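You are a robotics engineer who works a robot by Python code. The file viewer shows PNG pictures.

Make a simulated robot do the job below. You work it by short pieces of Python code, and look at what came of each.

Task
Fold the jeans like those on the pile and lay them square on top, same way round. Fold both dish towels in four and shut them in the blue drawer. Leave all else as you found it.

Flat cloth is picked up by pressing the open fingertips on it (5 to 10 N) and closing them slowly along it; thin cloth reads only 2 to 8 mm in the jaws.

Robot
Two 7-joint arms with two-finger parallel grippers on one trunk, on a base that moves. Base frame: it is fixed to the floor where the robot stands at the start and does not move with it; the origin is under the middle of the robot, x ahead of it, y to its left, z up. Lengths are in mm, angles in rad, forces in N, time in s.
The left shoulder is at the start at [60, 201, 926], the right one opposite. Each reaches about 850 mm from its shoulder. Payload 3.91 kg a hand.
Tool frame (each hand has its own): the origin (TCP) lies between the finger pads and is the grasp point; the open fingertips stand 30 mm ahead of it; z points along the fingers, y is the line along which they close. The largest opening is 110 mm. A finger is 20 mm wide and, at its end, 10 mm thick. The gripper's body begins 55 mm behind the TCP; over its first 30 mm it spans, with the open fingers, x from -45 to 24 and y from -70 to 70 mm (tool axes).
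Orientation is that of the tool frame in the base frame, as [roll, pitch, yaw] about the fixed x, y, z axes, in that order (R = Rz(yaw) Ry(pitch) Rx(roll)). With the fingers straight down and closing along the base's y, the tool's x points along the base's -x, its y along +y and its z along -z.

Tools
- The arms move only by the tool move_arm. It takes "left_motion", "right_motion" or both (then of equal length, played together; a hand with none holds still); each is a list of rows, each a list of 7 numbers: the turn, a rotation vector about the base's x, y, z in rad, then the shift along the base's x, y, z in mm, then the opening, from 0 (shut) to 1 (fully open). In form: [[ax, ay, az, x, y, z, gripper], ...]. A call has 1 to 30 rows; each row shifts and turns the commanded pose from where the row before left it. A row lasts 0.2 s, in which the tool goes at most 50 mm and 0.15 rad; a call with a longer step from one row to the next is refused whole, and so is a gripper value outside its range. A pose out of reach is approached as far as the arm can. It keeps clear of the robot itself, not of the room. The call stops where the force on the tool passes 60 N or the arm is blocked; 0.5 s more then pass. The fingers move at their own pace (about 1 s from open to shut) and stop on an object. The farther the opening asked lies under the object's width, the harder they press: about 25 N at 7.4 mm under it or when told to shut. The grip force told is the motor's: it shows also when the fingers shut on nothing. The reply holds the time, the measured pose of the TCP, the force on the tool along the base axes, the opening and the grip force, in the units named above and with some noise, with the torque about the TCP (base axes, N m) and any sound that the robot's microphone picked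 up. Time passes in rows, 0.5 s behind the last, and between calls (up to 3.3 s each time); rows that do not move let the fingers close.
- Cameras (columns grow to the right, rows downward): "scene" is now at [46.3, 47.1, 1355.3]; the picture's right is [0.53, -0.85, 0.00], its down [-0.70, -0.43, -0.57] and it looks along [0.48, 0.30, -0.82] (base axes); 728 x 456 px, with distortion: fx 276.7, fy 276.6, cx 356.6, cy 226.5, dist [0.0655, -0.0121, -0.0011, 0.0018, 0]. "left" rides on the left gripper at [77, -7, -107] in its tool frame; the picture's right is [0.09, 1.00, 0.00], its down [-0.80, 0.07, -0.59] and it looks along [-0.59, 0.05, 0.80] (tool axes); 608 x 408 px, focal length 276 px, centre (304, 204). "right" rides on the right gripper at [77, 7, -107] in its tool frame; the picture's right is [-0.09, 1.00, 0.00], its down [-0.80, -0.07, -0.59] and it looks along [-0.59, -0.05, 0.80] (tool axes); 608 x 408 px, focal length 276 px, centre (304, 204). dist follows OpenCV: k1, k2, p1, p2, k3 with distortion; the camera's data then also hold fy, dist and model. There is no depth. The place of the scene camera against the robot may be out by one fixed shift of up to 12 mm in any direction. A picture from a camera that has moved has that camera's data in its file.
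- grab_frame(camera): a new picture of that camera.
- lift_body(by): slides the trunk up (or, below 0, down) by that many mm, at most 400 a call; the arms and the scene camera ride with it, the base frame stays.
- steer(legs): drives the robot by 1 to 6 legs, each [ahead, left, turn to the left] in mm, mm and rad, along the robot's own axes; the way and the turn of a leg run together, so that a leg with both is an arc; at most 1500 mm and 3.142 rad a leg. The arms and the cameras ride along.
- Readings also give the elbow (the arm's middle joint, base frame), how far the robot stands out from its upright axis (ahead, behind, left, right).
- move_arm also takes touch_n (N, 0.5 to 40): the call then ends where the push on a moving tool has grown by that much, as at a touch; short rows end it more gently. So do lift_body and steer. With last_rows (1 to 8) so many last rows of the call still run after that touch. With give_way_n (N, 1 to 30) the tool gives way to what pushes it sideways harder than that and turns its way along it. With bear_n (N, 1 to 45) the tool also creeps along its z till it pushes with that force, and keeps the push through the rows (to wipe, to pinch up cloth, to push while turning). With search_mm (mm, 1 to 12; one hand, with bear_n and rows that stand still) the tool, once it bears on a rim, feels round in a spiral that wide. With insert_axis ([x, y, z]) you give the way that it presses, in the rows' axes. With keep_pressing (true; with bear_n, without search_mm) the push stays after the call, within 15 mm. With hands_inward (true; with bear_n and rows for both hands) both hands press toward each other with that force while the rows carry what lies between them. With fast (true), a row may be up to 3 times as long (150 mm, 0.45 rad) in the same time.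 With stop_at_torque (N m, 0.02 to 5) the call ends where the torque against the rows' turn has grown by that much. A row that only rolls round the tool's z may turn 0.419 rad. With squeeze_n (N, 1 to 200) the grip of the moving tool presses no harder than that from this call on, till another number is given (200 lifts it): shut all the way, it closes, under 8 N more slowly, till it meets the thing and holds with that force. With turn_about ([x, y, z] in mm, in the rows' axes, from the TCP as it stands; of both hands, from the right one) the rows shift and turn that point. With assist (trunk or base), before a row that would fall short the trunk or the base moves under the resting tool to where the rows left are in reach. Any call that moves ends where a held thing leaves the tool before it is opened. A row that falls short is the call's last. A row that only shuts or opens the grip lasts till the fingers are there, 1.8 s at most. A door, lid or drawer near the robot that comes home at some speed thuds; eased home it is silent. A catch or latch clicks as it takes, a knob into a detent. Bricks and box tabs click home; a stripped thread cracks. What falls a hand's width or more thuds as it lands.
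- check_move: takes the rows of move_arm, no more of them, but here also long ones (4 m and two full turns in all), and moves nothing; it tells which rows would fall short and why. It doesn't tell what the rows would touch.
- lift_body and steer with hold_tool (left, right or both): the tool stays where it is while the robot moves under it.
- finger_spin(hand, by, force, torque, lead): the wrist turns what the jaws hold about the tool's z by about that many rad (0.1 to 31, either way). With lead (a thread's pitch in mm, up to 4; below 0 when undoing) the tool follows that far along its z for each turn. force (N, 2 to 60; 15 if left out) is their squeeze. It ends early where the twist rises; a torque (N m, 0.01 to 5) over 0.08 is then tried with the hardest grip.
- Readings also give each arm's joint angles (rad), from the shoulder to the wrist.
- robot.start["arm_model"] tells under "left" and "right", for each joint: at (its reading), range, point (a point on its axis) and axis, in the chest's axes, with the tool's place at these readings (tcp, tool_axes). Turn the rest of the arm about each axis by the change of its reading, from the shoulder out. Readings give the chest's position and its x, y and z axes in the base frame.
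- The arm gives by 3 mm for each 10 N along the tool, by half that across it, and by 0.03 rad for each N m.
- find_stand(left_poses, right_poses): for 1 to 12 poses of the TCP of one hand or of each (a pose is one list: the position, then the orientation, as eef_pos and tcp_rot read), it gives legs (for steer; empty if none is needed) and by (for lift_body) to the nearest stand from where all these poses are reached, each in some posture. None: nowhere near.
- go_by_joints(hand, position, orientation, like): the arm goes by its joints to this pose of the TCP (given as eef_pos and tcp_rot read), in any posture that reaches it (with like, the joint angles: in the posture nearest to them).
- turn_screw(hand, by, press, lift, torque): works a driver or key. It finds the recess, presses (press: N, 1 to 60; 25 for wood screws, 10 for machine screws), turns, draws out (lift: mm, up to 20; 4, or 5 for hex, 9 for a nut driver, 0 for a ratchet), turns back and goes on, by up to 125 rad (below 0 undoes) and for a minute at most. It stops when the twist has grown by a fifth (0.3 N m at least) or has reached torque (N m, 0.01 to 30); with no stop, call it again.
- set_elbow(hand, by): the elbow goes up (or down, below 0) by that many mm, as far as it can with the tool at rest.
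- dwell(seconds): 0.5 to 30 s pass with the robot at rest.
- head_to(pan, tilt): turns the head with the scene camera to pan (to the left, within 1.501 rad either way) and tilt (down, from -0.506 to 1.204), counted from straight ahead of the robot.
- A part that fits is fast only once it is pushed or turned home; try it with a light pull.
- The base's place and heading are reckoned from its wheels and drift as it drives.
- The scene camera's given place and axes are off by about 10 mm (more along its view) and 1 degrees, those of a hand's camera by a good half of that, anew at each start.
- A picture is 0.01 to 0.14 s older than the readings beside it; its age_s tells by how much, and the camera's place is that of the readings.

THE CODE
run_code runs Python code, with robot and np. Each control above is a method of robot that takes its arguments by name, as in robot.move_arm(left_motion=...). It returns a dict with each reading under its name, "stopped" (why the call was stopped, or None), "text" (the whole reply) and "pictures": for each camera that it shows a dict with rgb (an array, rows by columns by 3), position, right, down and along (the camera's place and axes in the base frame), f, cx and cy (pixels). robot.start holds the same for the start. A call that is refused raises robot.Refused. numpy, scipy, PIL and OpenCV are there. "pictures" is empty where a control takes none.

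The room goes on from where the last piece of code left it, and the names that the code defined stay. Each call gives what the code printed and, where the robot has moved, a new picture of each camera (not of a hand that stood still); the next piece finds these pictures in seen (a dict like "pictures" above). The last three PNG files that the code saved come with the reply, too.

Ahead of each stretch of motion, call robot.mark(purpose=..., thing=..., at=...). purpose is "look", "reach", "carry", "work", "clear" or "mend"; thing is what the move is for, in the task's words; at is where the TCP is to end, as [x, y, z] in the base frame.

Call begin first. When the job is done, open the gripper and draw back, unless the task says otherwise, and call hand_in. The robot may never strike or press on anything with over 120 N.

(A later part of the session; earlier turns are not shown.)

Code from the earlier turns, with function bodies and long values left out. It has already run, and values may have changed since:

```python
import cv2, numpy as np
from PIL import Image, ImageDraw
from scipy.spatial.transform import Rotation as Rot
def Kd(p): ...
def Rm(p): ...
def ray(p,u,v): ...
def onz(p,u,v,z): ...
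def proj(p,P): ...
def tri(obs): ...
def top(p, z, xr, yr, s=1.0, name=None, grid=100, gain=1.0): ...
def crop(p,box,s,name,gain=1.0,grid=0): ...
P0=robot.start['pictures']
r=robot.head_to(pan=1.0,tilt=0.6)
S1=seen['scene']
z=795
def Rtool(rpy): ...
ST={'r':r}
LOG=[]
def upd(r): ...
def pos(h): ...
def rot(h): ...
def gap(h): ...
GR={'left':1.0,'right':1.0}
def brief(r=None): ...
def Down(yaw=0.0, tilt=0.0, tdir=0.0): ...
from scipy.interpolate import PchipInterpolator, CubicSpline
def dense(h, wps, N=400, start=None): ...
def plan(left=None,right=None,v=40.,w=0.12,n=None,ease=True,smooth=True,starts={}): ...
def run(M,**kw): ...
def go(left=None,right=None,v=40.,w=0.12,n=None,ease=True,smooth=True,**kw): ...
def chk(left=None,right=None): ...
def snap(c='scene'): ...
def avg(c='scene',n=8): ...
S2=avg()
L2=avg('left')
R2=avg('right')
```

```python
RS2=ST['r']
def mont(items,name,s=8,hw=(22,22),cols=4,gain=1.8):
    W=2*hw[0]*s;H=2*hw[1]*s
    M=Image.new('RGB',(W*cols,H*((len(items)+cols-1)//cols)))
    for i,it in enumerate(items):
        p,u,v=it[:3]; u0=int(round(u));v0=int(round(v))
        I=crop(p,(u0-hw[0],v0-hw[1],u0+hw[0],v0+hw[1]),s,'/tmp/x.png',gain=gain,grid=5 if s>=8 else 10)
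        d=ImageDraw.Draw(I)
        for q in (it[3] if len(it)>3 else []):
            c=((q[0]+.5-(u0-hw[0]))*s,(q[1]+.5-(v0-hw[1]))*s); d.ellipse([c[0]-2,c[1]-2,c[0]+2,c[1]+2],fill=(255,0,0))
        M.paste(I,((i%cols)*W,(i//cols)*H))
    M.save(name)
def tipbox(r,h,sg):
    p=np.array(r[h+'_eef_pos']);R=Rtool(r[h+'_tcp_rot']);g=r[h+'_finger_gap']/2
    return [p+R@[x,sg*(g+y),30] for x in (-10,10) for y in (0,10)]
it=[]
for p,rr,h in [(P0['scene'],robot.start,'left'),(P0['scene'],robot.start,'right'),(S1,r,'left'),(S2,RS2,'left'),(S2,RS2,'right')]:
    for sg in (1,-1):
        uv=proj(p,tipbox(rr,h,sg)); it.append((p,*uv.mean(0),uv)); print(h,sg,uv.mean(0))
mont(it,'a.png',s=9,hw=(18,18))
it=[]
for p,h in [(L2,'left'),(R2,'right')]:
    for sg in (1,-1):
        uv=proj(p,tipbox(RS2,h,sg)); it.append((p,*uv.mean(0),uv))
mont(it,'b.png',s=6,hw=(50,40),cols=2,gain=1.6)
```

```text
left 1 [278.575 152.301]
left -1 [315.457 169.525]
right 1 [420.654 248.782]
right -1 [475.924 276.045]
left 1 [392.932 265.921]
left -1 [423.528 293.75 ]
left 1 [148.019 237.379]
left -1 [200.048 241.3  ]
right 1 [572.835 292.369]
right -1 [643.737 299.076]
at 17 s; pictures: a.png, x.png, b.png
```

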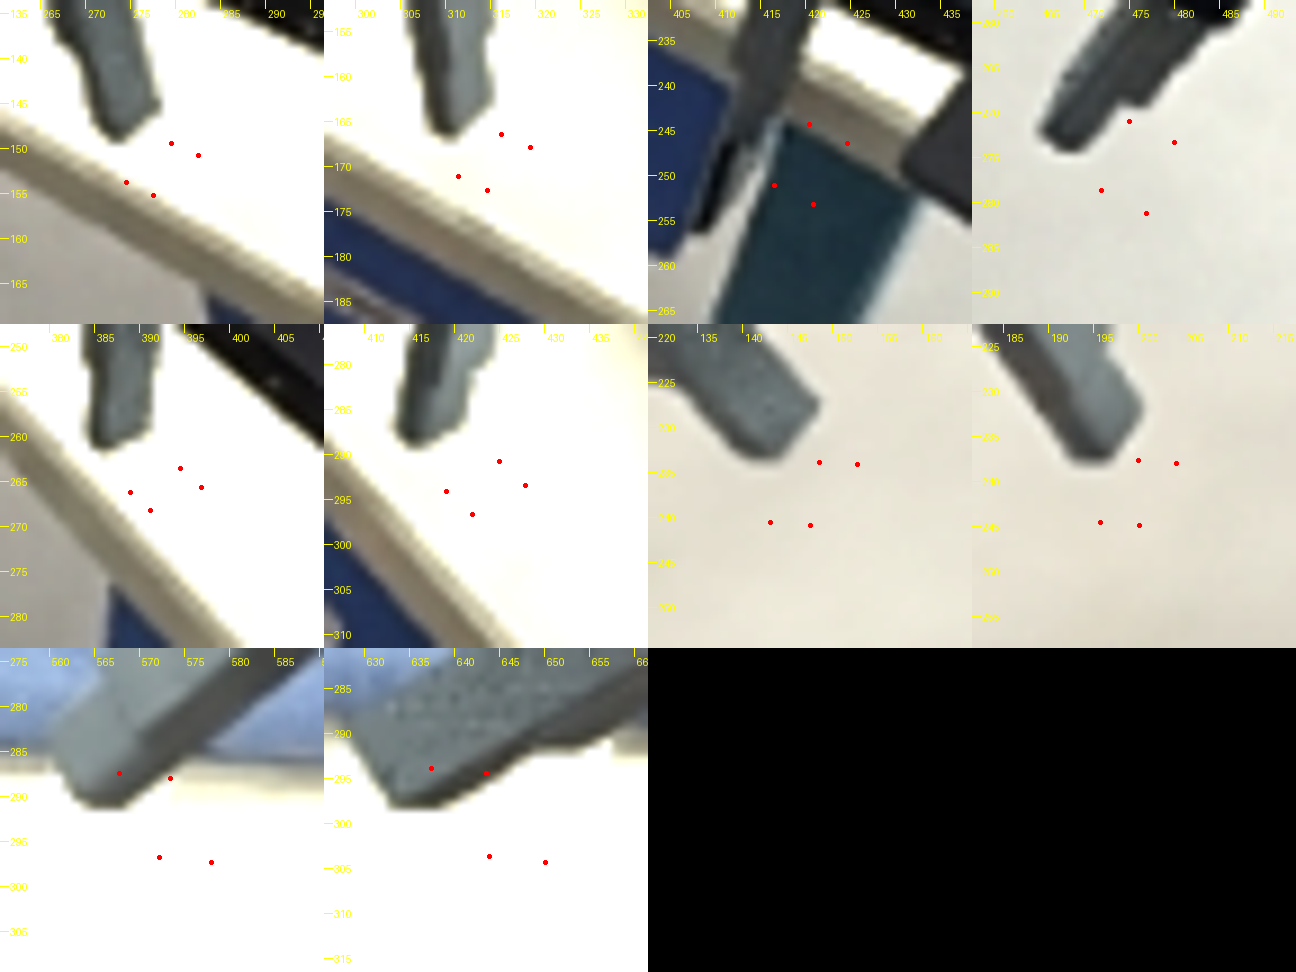

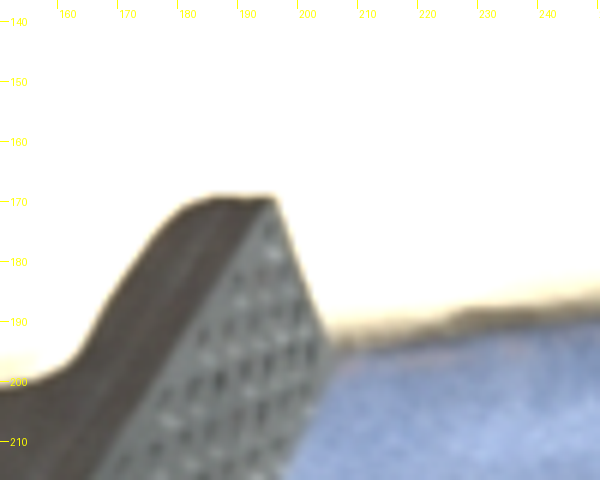

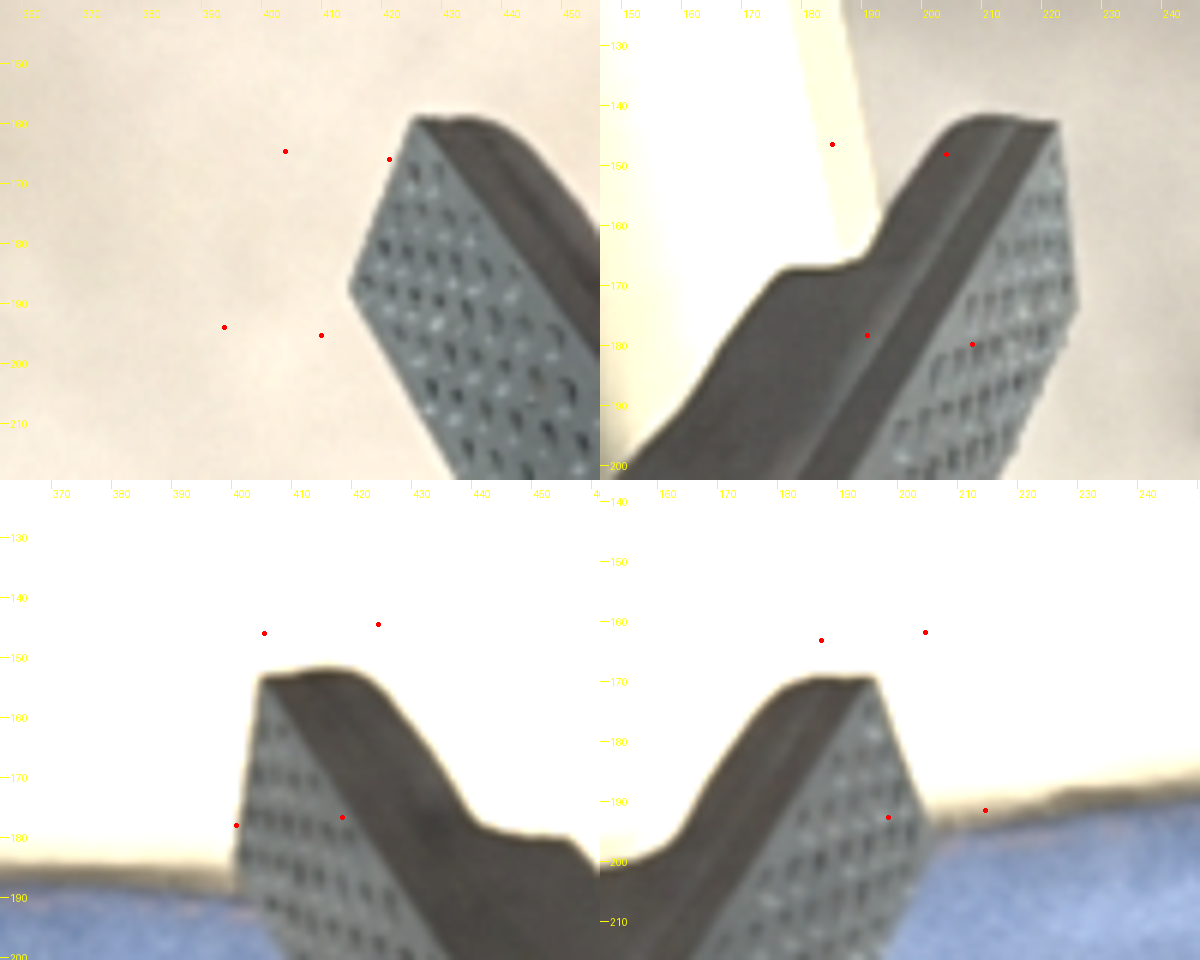

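```python
def mont(items,name,s=8,hw=(22,22),cols=4,gain=1.8):
    W=2*hw[0]*s;H=2*hw[1]*s
    M=Image.new('RGB',(W*cols,H*((len(items)+cols-1)//cols)))
    for i,it in enumerate(items):
        p,u,v=it[:3]; u0=int(round(u));v0=int(round(v))
        import io
        I=crop(p,(u0-hw[0],v0-hw[1],u0+hw[0],v0+hw[1]),s,'/tmp/x.bmp',gain=gain,grid=5 if s>=8 else 10)
        d=ImageDraw.Draw(I)
        for q in (it[3] if len(it)>3 else []):
            c=((q[0]+.5-(u0-hw[0]))*s,(q[1]+.5-(v0-hw[1]))*s); d.ellipse([c[0]-2,c[1]-2,c[0]+2,c[1]+2],fill=(255,0,0))
        M.paste(I,((i%cols)*W,(i//cols)*H))
    M.save(name)
mont([(S2,244,293),(L2,158,8),(S2,307,362),(L2,252,22),(R2,515,28),(S2,305,131),(P0['right'],292,195),(P0['scene'],395,322),(P0['left'],184,31),(P0['right'],318,62),(P0['scene'],552,88),(S1,262,131)],'a.png',s=9,hw=(18,18),gain=1.3)
mont([(P0['scene'],358,229),(P0['left'],117,58),(P0['right'],528,122),(P0['scene'],313,204),(P0['left'],283,85),(P0['scene'],290,188),(P0['left'],390,120),(P0['scene'],404,255),(P0['right'],370,137)],'b.png',s=9,hw=(18,18),gain=2.0)
```

```text
at 17 s; pictures: a.png, b.png
```

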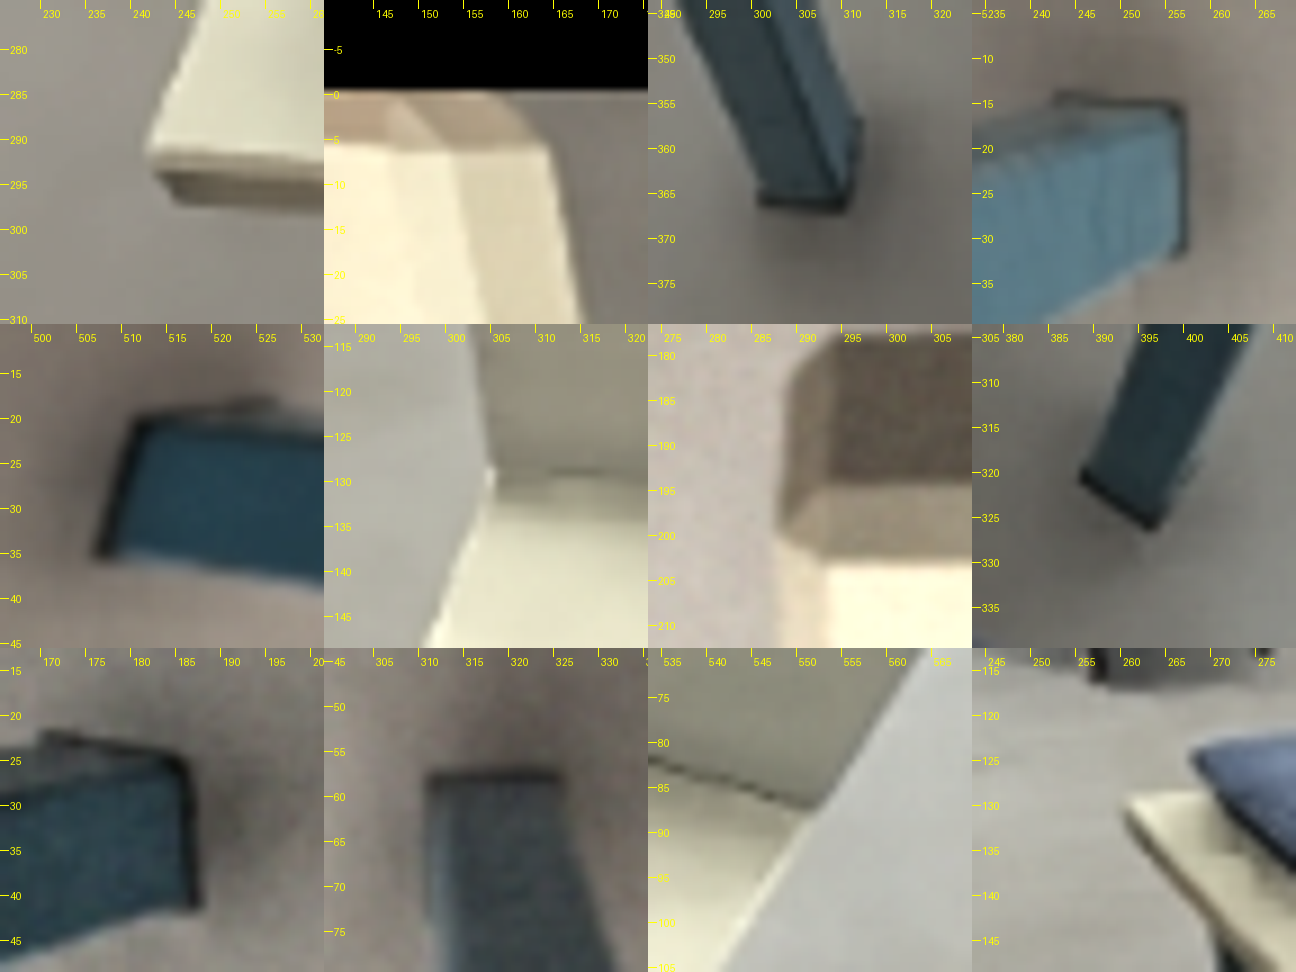

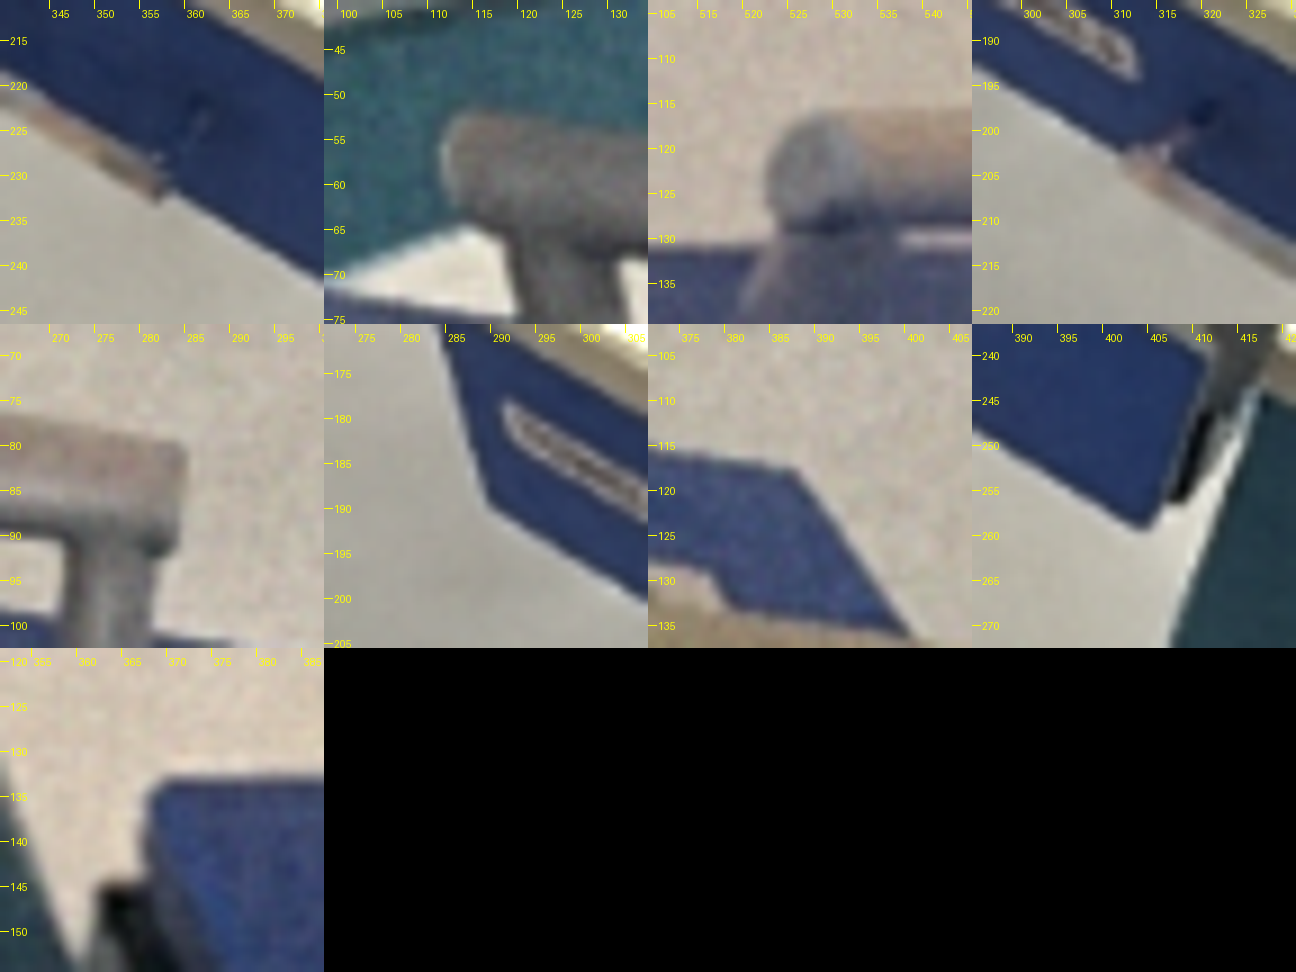

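```python
from scipy.optimize import least_squares
CAL={'scene':np.zeros(9),'left':np.zeros(6),'right':np.zeros(6)}
def tag(p,cam,r):
    p['cam']=cam; p['hd']=r['robot x, y, heading'][2]; return p
for c in P0: tag(P0[c],c,robot.start)
tag(S1,'scene',robot.start); tag(S2,'scene',RS2); tag(L2,'left',RS2); tag(R2,'right',RS2)
def cor(p,cal=None):
    cal=CAL if cal is None else cal
    c=cal[p['cam']]; R=Rm(p); q=dict(p)
    R2_=R@Rot.from_rotvec(c[:3]).as_matrix(); o=np.array(p['position'])+R@c[3:6]
    if p['cam']=='scene': o=o+Rot.from_euler('z',p['hd']).apply(c[6:9])
    q['position']=o; q['right'],q['down'],q['along']=R2_.T; q['raw']=p; return q
KN=[] # known 3D points: (pic,X,uv,sigma)
offs=[(-4.1,-5.4),(-4.1,-5.3),(-7,-5.3),(-7.2,-6.3),(-5.2,-6.2),(-6.1,-6.9),(-3.9,-6.6),(-3.8,-6.3),(-8.7,-5.6),(-10,-5.3)]
i=0
for p,rr,h in [(P0['scene'],robot.start,'left'),(P0['scene'],robot.start,'right'),(S1,r,'left'),(S2,RS2,'left'),(S2,RS2,'right')]:
    for sg in (1,-1):
        X=np.mean(tipbox(rr,h,sg),0); KN.append((p,X,proj(p,X)[0]+offs[i],1.5 if i==2 else 0.6)); i+=1
for p,h,uvs in [(L2,'left',[(425.3,159),(414.6,187.5),(222.8,142.7),(226.2,173.5)]),(R2,'right',[(404.6,153),(400.2,186),(196.3,169.2),(206,195)])]:
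    pp=np.array(RS2[h+'_eef_pos']);R=Rtool(RS2[h+'_tcp_rot'])
    for t,uv in zip([[9.5,55,30],[-9.5,55,30],[9.5,-55,30],[-9.5,-55,30]],uvs): KN.append((p,pp+R@t,np.array(uv),1.5))
s0,l0,r0=P0['scene'],P0['left'],P0['right']
LM={'f0a':(0,[(s0,396.8,326.7),(r0,310.7,57.2),(l0,169.8,22)]),'f0b':(0,[(s0,388.3,320.7),(r0,326,56.7),(l0,186,25)]),
 'hR':(None,[(s0,358,230.5),(l0,115.5,58.5),(r0,528,123)]),'hL':(None,[(s0,312,202.5),(l0,284,86)]),
 'dL':(None,[(s0,289.6,189.6),(l0,388,117.7)]),'dR':(None,[(s0,404.5,259.7),(r0,368.5,133)]),
 'f2a':(0,[(S2,300.7,366.3),(L2,256.8,15),(R2,526,17.8)]),'f2b':(0,[(S2,310.6,367.2),(L2,242.5,13.5),(R2,510.3,20)]),'f2c':(0,[(S2,312.5,356.7),(R2,505.7,35.5)]),
 'tFL':('T',[(S2,243,291),(L2,153,6.5)]),'wN':(None,[(S2,421.8,250),(R2,553,215)]),'pNL':(None,[(S2,267.7,269.3),(L2,61,64.7)])}
def fit(verbose=True,ZT=None):
    names=list(LM); X0=[tri(LM[n][1])[0] for n in names]
    def unpack(x): return {'scene':x[:9],'left':x[9:15],'right':x[15:21]},x[21],x[22:].reshape(-1,3)
    sig=np.r_[[.012]*3,6,6,10,[6]*3,[.008]*3,4,4,6,[.008]*3,4,4,6]
    def res(x):
        cal,zt,X=unpack(x); o=[x[:21]/sig]; cc={}
        def C(p):
            if id(p) not in cc: cc[id(p)]=cor(p,cal)
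            return cc[id(p)]
        for p,Xk,uv,s in KN: o.append((proj(C(p),Xk)[0]-uv)/s)
        for n,Xk in zip(names,X):
            z,obs=LM[n]
            for p,u,v in obs: o.append((proj(C(p),Xk)[0]-[u,v])/0.8)
            if z is not None: o.append([(Xk[2]-(zt if z=='T' else z))/(1 if z=='T' else 3)])
        o.append([(zt-(ZT or 790))/(0.7 if ZT else 50)])
        return np.concatenate(o)
    s=least_squares(res,np.r_[np.zeros(21),790,np.ravel(X0)],x_scale=np.r_[sig,10,np.full(3*len(names),10.)],loss='soft_l1')
    cal,zt,X=unpack(s.x); CAL.update(cal)
    if verbose:
        print('cost',s.cost,len(s.fun),'ztop',zt); print(CAL)
        for n,Xk in zip(names,X): print(n,Xk,[np.round(proj(cor(p),Xk)[0]-[u,v],1).tolist() for p,u,v in LM[n][1]])
        print([np.round(proj(cor(p),Xk)[0]-uv,1).tolist() for p,Xk,uv,s in KN])
    return zt
ZT=fit()
top(cor(S2),ZT,(450,1350),(800,2250),1.0,'a.png',gain=1.2)
```

```text
cost 10.789745208201655 122 ztop 810.2141748299721
{'scene': array([-0.008,  0.005, -0.006,  4.289,  8.027, -8.987,  4.005, -2.227, -3.025]), 'left': array([  0.002,  -0.002,   0.002, -10.604,   3.357,   2.828]), 'right': array([-0.   ,  0.008, -0.   ,  1.367, -4.155,  5.989])}
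f0a [441.473  46.897  -0.154] [[0.2, -0.3], [-0.1, -0.0], [0.0, -0.2]]
f0b [444.51   94.317  -0.318] [[0.0, -0.4], [-0.1, 0.2], [0.0, -0.4]]
hR [420.44  259.953 679.605] [[-0.3, 0.4], [0.0, -0.1], [-0.0, 0.3]]
hL [431.008 433.408 684.404] [[-0.2, 0.1], [-0.0, 0.1]]
dL [476.577 575.83  614.739] [[-0.0, 0.0], [-0.0, 0.0]]
dR [448.249 110.482 606.387] [[-0.0, -0.0], [-0.0, -0.0]]
f2a [ 573.626 2058.077    0.628] [[0.2, 0.0], [0.3, -0.0], [-0.1, 0.0]]
f2b [ 571.148 2010.084   -0.492] [[0.2, -0.0], [-0.1, 0.4], [0.2, -0.3]]
f2c [ 616.484 2007.042   -0.196] [[0.2, 0.2], [0.2, 0.1]]
tFL [ 542.026 2087.062  810.222] [[-0.3, 0.7], [-0.1, 0.2]]
wN [ 675.487 1613.429  824.935] [[-0.0, 0.1], [-0.0, 0.0]]
pNL [ 579.597 2022.573  855.145] [[-0.2, 0.8], [-0.1, 0.2]]
[[0.4, -0.2], [0.1, -0.1], [1.1, -0.4], [-0.1, 0.3], [0.2, 0.1], [-0.1, 0.0], [-0.0, -0.2], [-0.0, -0.2], [0.2, 0.0], [-0.2, -0.2], [0.2, -0.2], [-0.3, 0.3], [0.3, -0.4], [-0.2, -0.1], [-0.1, -0.2], [-0.2, -2.1], [-0.1, -0.7], [0.6, 2.5]]
at 17 s; pictures: a.png
```

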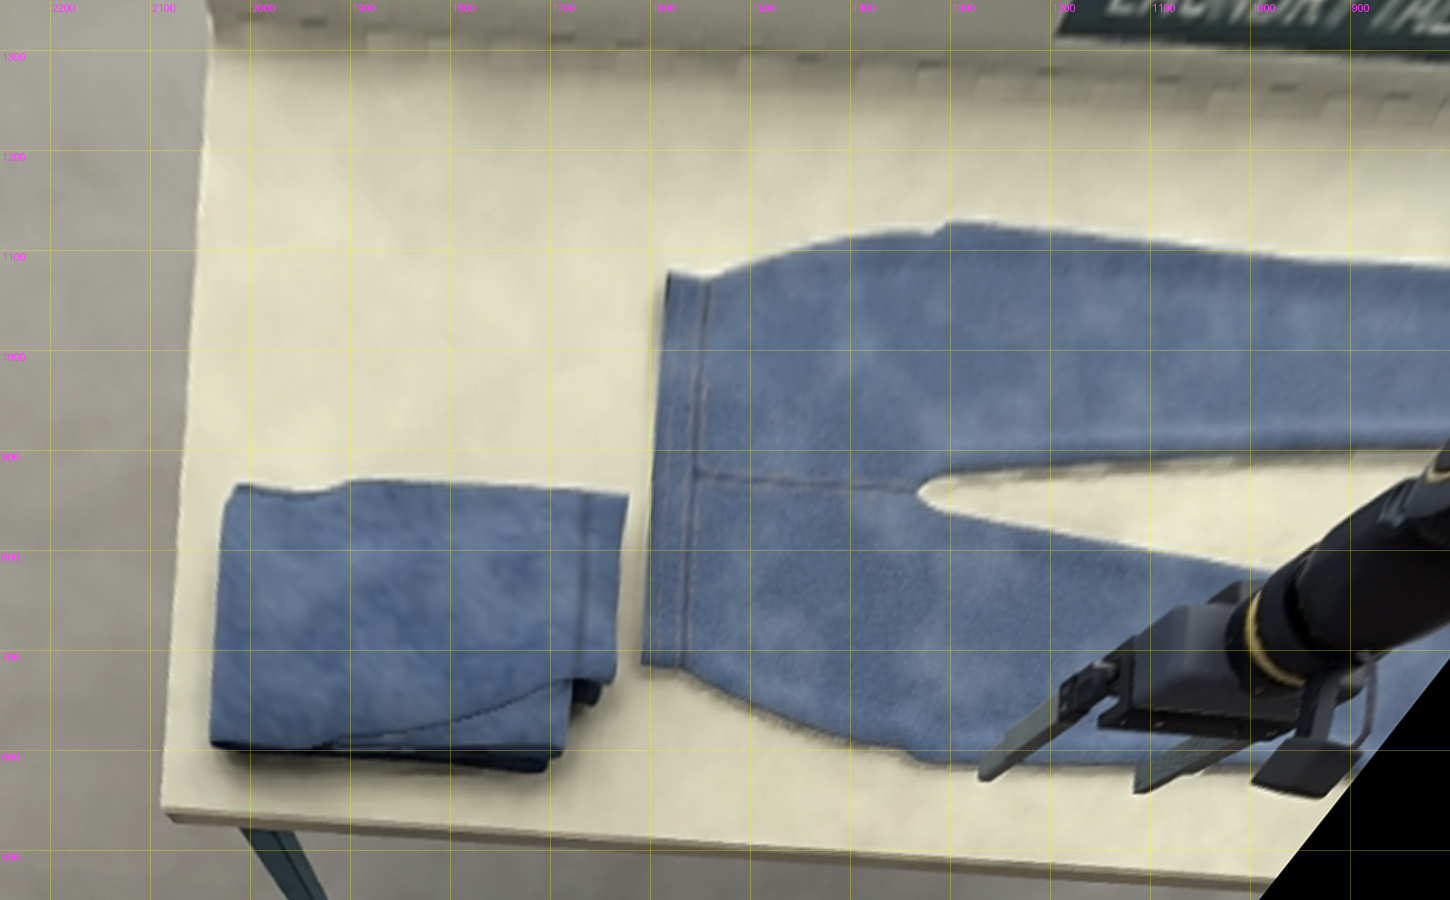

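```python
def edgefit(p,z,xr,yr,step=20):
    # front edge of the table top (bright to darker) as line x=a+b*y
    pts=[]
    g=p['rgb'].astype(np.float32).mean(2)
    for y in np.arange(yr[0],yr[1],step):
        xs=np.arange(xr(y)-25,xr(y)+25,0.5); uv=proj(p,np.stack([xs,np.full_like(xs,y),np.full_like(xs,z)],1)).astype(np.float32)
        if uv.min()<2 or uv[:,0].max()>g.shape[1]-2 or uv[:,1].max()>g.shape[0]-2: continue
        val=cv2.remap(g,uv[:,:1],uv[:,1:],cv2.INTER_LINEAR)[:,0]
        hi=np.median(val[-15:]); 
        if hi<130: continue
        k=np.where(val<hi*0.9)[0]
        if len(k): pts.append((y,xs[k[-1]]))
    pts=np.array(pts); m=np.ones(len(pts),bool)
    for i in range(4):
        c=np.polyfit(pts[m,0],pts[m,1],1); e=pts[:,1]-np.polyval(c,pts[:,0]); m=np.abs(e)<max(1.5,2*np.std(e[m]))
    return c,m.sum(),np.std(e[m])
f=lambda y:418+0.06*y
print(edgefit(cor(S2),ZT,f,(1000,2060)),edgefit(cor(R2),ZT,f,(1000,1800)),edgefit(cor(s0),ZT,f,(120,900)),edgefit(cor(l0),ZT,f,(250,700)),edgefit(cor(r0),ZT,f,(50,220)),edgefit(cor(S1),ZT,f,(120,2000)))
print(onz(cor(r0),293.5,203,ZT), onz(cor(S2),243,291,ZT),onz(cor(S2),305,129,ZT),onz(cor(s0),552,87.5,ZT))
class TF:
    o=np.array([416.,20.,0]); a=-0.06
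def W(u,v,z=0.): # table frame -> base
    return TF.o+Rot.from_euler('z',TF.a).apply([u,v,0])+[0,0,z]
def T(P):
    return Rot.from_euler('z',-TF.a).apply(np.array(P,float)-TF.o)
def inT(p):
    p=cor(p) if 'raw' not in p else p
    q=dict(p); q['position']=T(p['position']); Rz=Rot.from_euler('z',-TF.a)
    for k in ('right','down','along'): q[k]=Rz.apply(p[k])
    return q
top(inT(S1),ZT+5,(-50,800),(0,1700),0.85,'a.png',gain=1.2)
top(inT(S2),ZT+50,(-50,450),(1500,2100),2,'b.png',gain=1.5,grid=50)
top(inT(S2),ZT+8,(-50,800),(600,1700),1.2,'c.png',gain=1.3)
```

```text
(array([  0.063, 412.779]), np.int64(46), np.float64(0.4266763969178817)) (array([  0.06 , 415.765]), np.int64(29), np.float64(0.22313150324972644)) (array([  0.071, 406.545]), np.int64(34), np.float64(0.3863579437026247)) (array([  0.068, 405.663]), np.int64(15), np.float64(0.17681121343833395)) (array([  0.071, 406.547]), np.int64(5), np.float64(0.1286131928826152)) (array([  0.067, 407.183]), np.int64(49), np.float64(0.7687316408989372))
[407.597  19.343 810.214] [ 543.948 2086.807  810.214] [1331.34  2040.801  810.214] [1192.7    -36.088  810.214]
at 17 s; pictures: a.png, b.png, c.png
```

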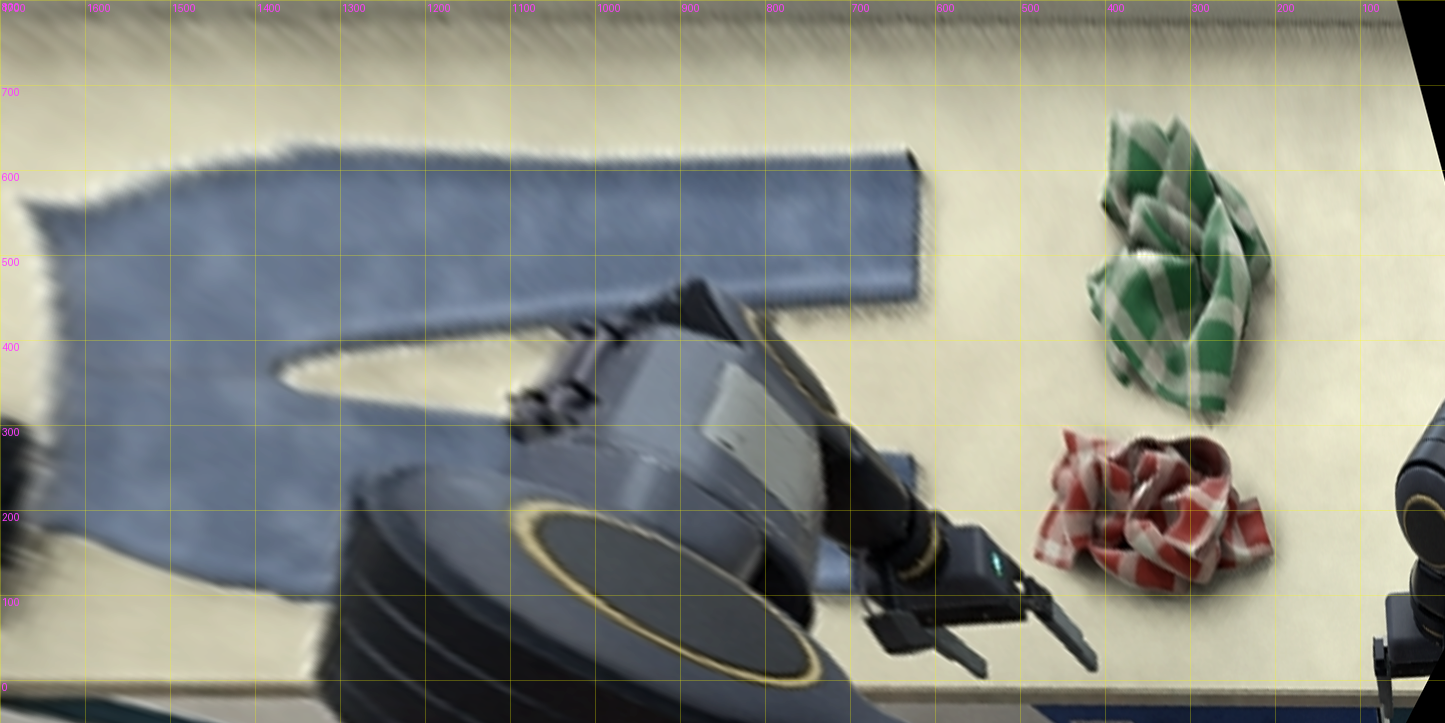

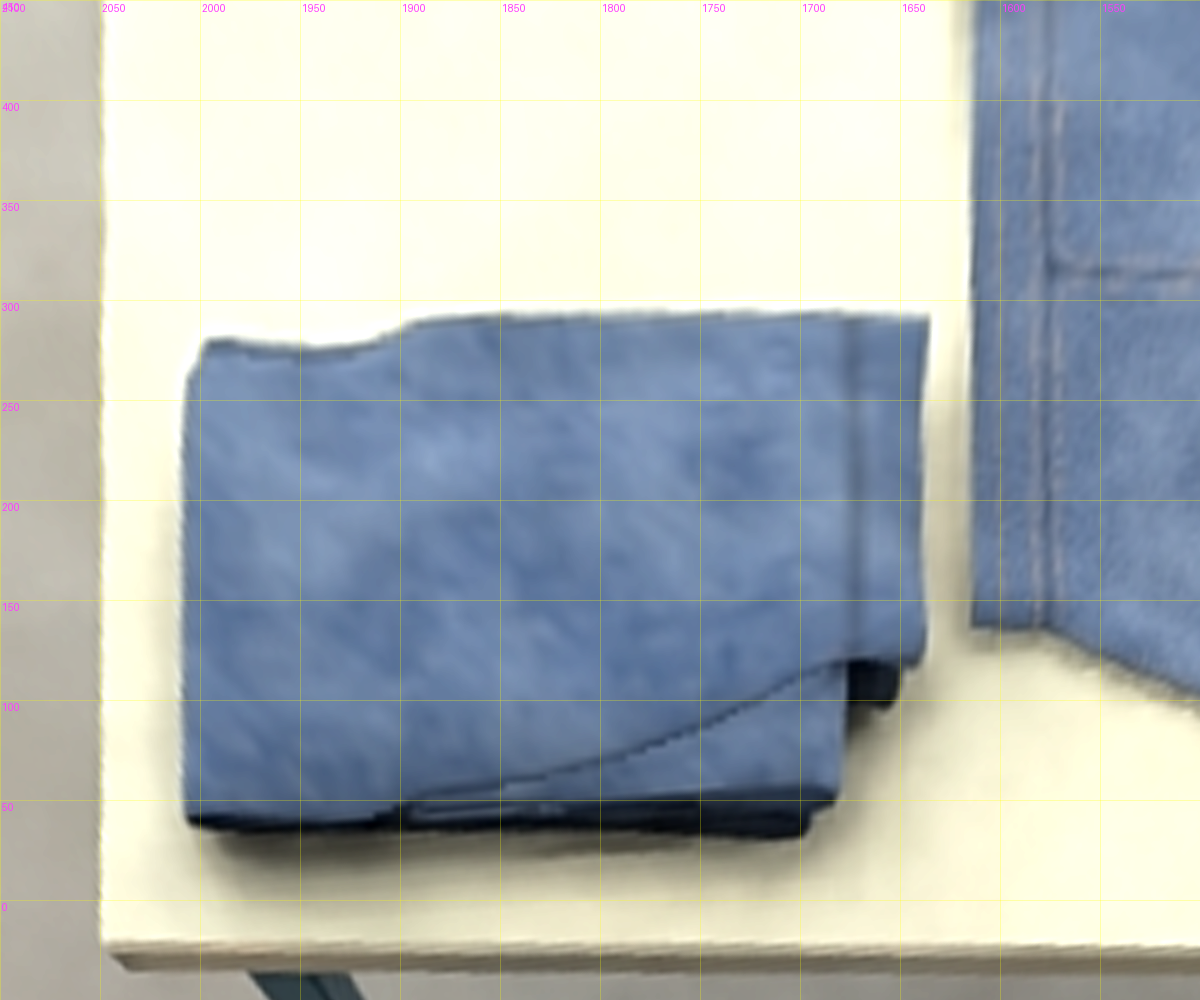

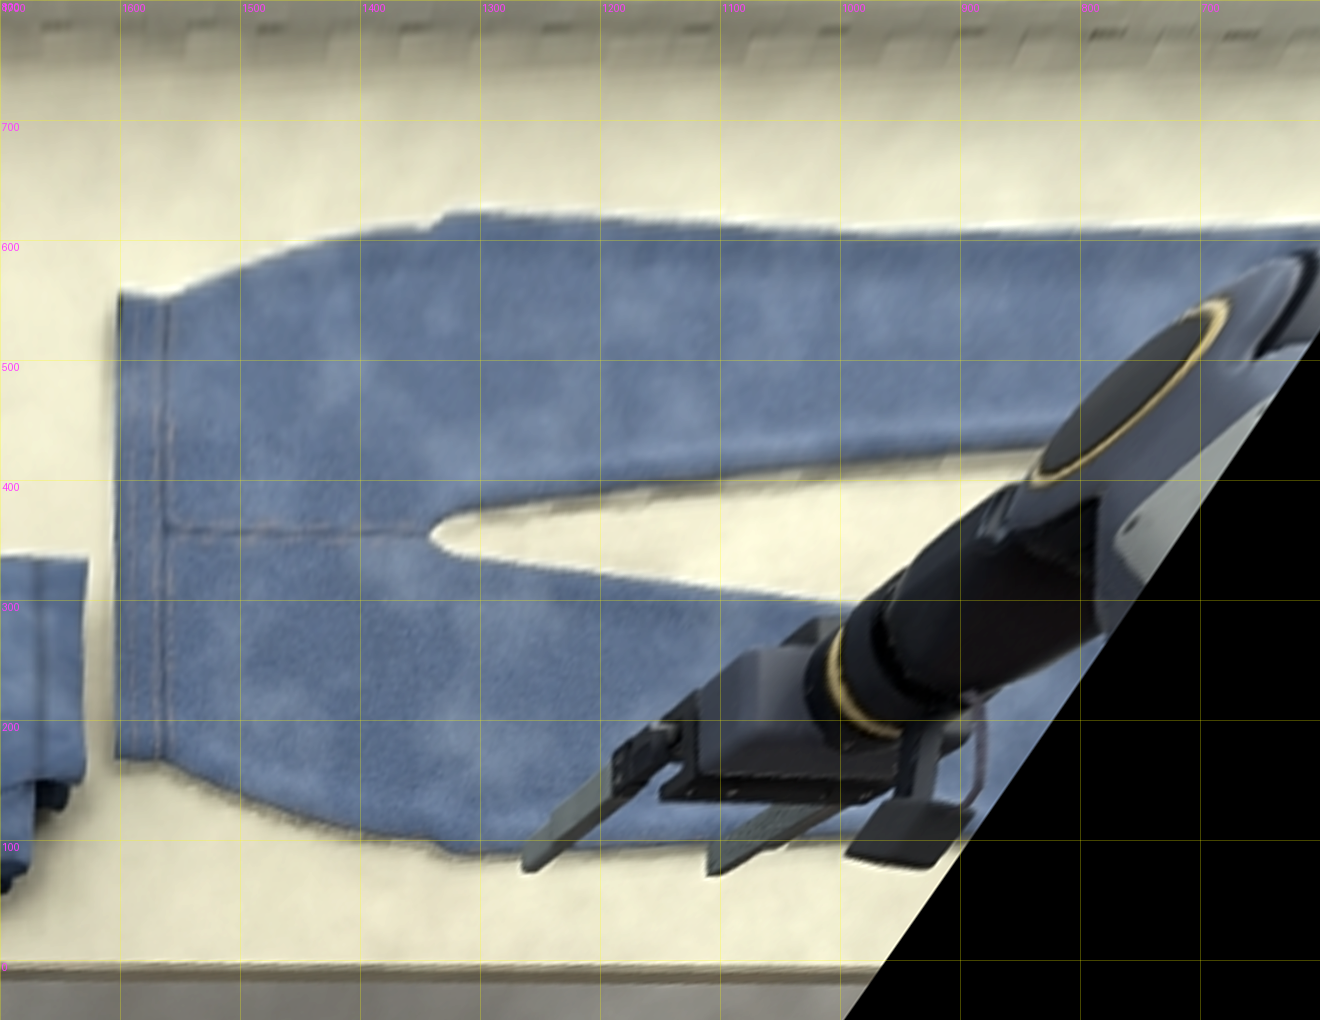

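```python
def gam(p,g=0.55):
    q=dict(p); q['rgb']=(255*(p['rgb']/255.)**g).astype(np.uint8); return q
S2b=avg('scene',30); tag(S2b,'scene',RS2)
L2b=avg('left',20); tag(L2b,'left',RS2)
crop(gam(S2b,0.5),(260,240,420,295),9,'a.png',grid=10,gain=1.3)
crop(gam(L2b,0.7),(0,45,160,165),8,'b.png',grid=10,gain=1.3)
crop(gam(S1,0.6),(258,110,338,152),16,'c.png',grid=10,gain=1.2)
print(inT(L2)['position'],inT(S2)['position'])
```

```text
[ -10.345 2198.688 1095.441] [-314.551 1756.844 1464.345]
at 17 s; pictures: a.png, b.png, c.png
```

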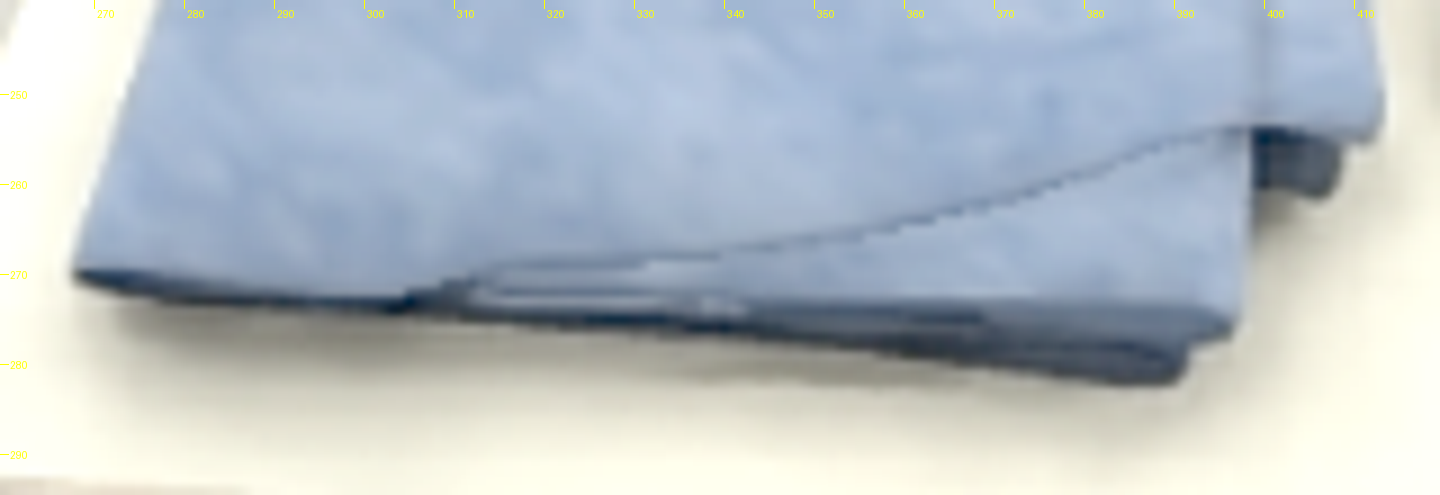

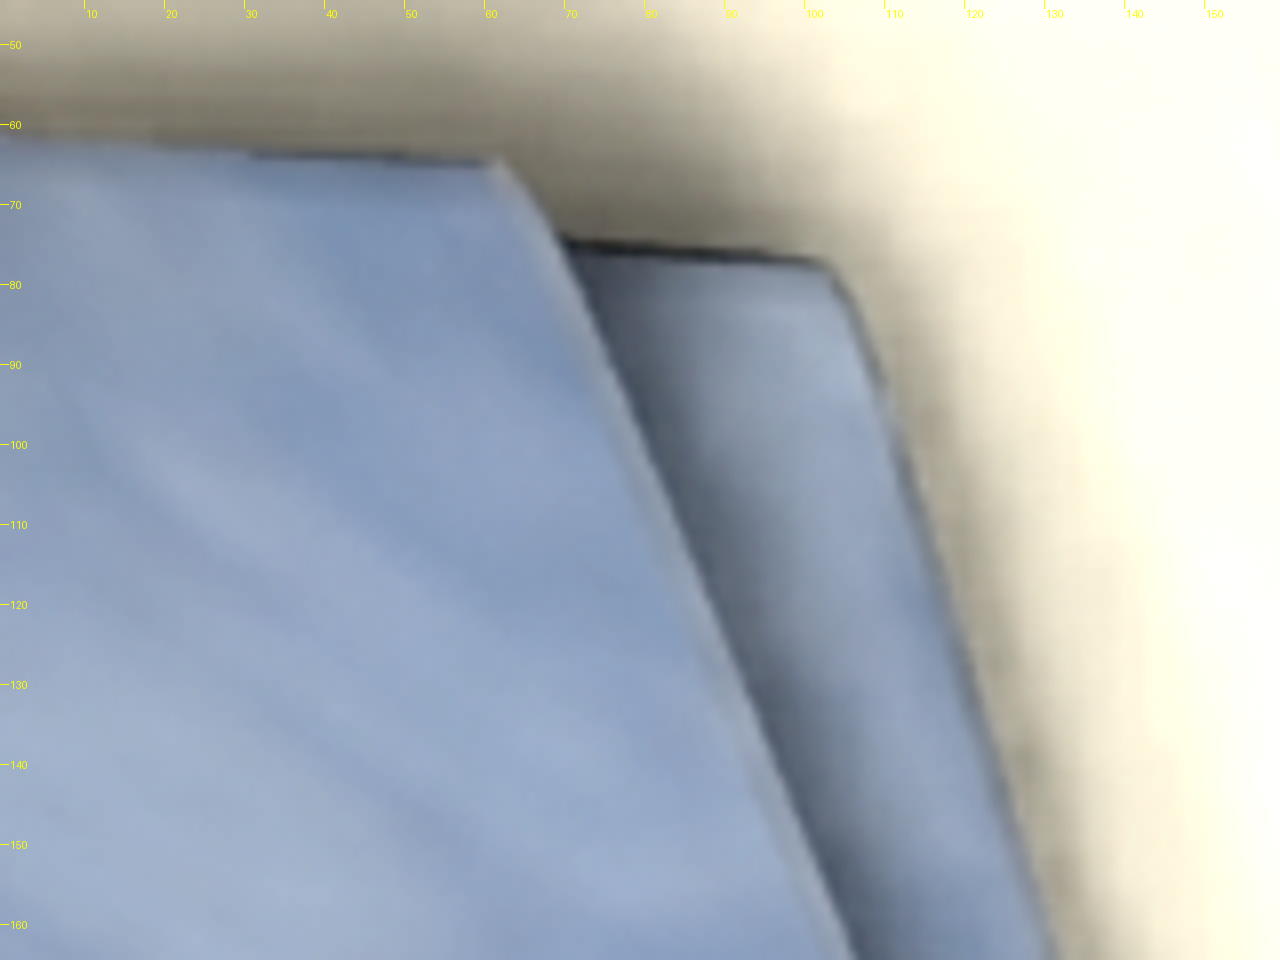

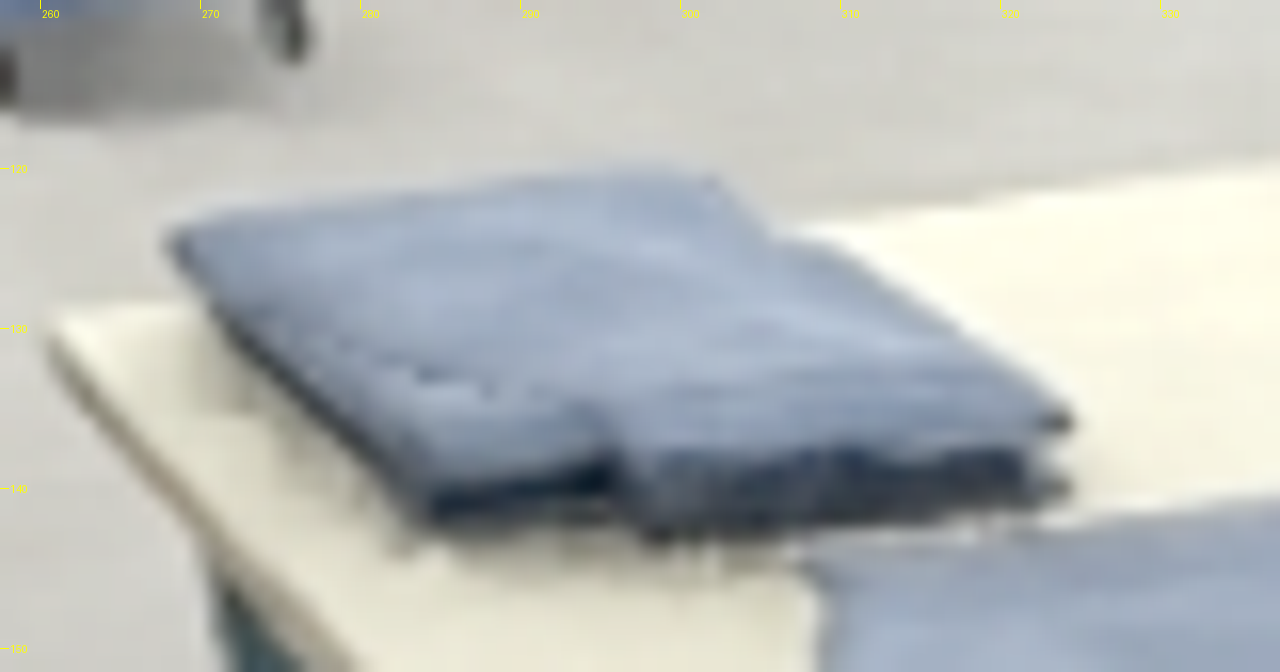

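```python
TF.a=-0.0615; TF.o=np.array([415.5,20.,0])
def RT(yaw=0,tilt=0,tdir=0): return Rot.from_euler('z',TF.a)*Down(yaw,tilt,tdir)
def camview(h,P,R):
    s=-1 if h=='left' else 1
    M=R.as_matrix(); r_=np.array([-s*0.09,1,0]); a_=np.array([-.59,-s*.05,.80]); d_=np.cross(a_,r_)
    return dict(position=P+M@[77,7*s,-107],right=M@r_,down=M@d_,along=M@a_,f=275.5,cx=304,cy=204)
Pl=W(-25,2000,905); Rl=RT(-0.45,0.55,-0.45)
cv=camview('left',Pl,Rl); print(T(cv['position']),proj(cv,[W(40,2007,850),W(45,1900,845),W(50,1800,845),W(50,1680,845)]))
chk(left=[(Pl,Rl)])
for tilt in (0,0.3,0.5,0.7):
    Lp=[[*W(530,1570,ZT+30),*RT(0,tilt,0.5).as_euler('xyz')],[*W(180,1570,ZT+40),*RT(0,0,0).as_euler('xyz')]]
    Rp=[[*W(530,640,ZT+30),*RT(0,tilt,-0.5).as_euler('xyz')],[*W(180,640,ZT+40),*RT(0,0,0).as_euler('xyz')]]
    print(tilt,robot.find_stand(left_poses=[list(map(float,p)) for p in Lp],right_poses=[list(map(float,p)) for p in Rp]))
print(T([145.9,1797.9,0]))
```

```text
[-137.514 2046.576  955.973] [[348.395 164.759]
 [233.224 180.023]
 [156.358 194.251]
 [ 82.922 205.118]]
every row is in reach
0 {'stopped': None, 'text': 'legs: [[450.0, -600.0, 0.0]]\nby: 100.0', 'legs': [[450.0, -600.0, 0.0]], 'by': 100.0, 'pictures': {}}
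0.3 {'stopped': None, 'text': 'legs: [[375.0, -600.0, 0.0]]\nby: 100.0', 'legs': [[375.0, -600.0, 0.0]], 'by': 100.0, 'pictures': {}}
0.5 {'stopped': None, 'text': 'legs: [[375.0, -600.0, 0.0]]\nby: 100.0', 'legs': [[375.0, -600.0, 0.0]], 'by': 100.0, 'pictures': {}}
0.7 {'stopped': None, 'text': 'legs: [[375.0, -525.0, 0.0]]\nby: 100.0', 'legs': [[375.0, -525.0, 0.0]], 'by': 100.0, 'pictures': {}}
[-378.362 1757.969    0.   ]
at 17 s; pictures: scene
```

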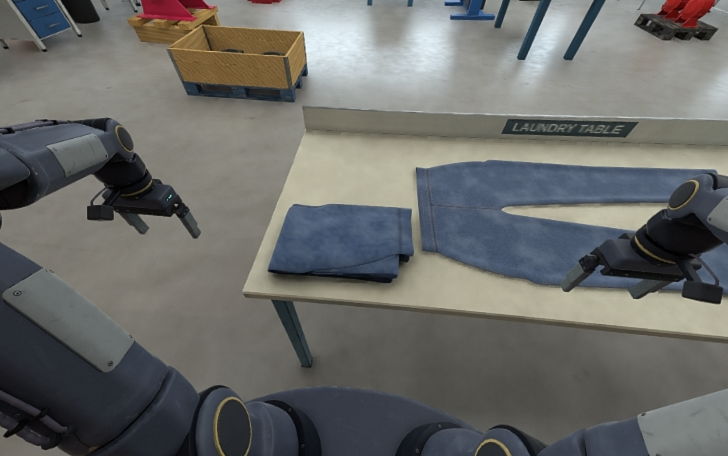

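```python
robot.mark(purpose='look',thing='pile of folded jeans',at=[float(x) for x in Pl])
go(left=[(W(-5,2090,945),RT(-0.25,0.3,-0.25)),(Pl,Rl)],v=40); brief()
def pic(c='scene',n=6):
    return tag(avg(c,n),c,ST['r'])
L3=pic('left',10)
q=gam(L3,0.65); q['rgb']=q['rgb'][::-1,::-1].copy()
crop(q,(200,130,608,290),3.6,'a.png',gain=1.25)
```

```text
t 19.9 stopped: None | base [146.0, 1798.0, -0.074] chest z 1025.9
  left [513.1, 2017.6, 906.0] [3.138, 0.55, 2.628] F [0.3, -0.1, -0.1] gap 110.1 g 0.1 elb [249.0, 2114.0, 1340.0]
  right [490.6, 1326.1, 991.9] [3.142, -0.003, 3.065] F [0.0, 0.0, 0.3] gap 110.1 g 0.0 elb [242.0, 1458.0, 1333.0]
  >> left joints allow a turn about the tool's z of [3.491, -4.712]
at 20 s; pictures: scene, left, a.png
```

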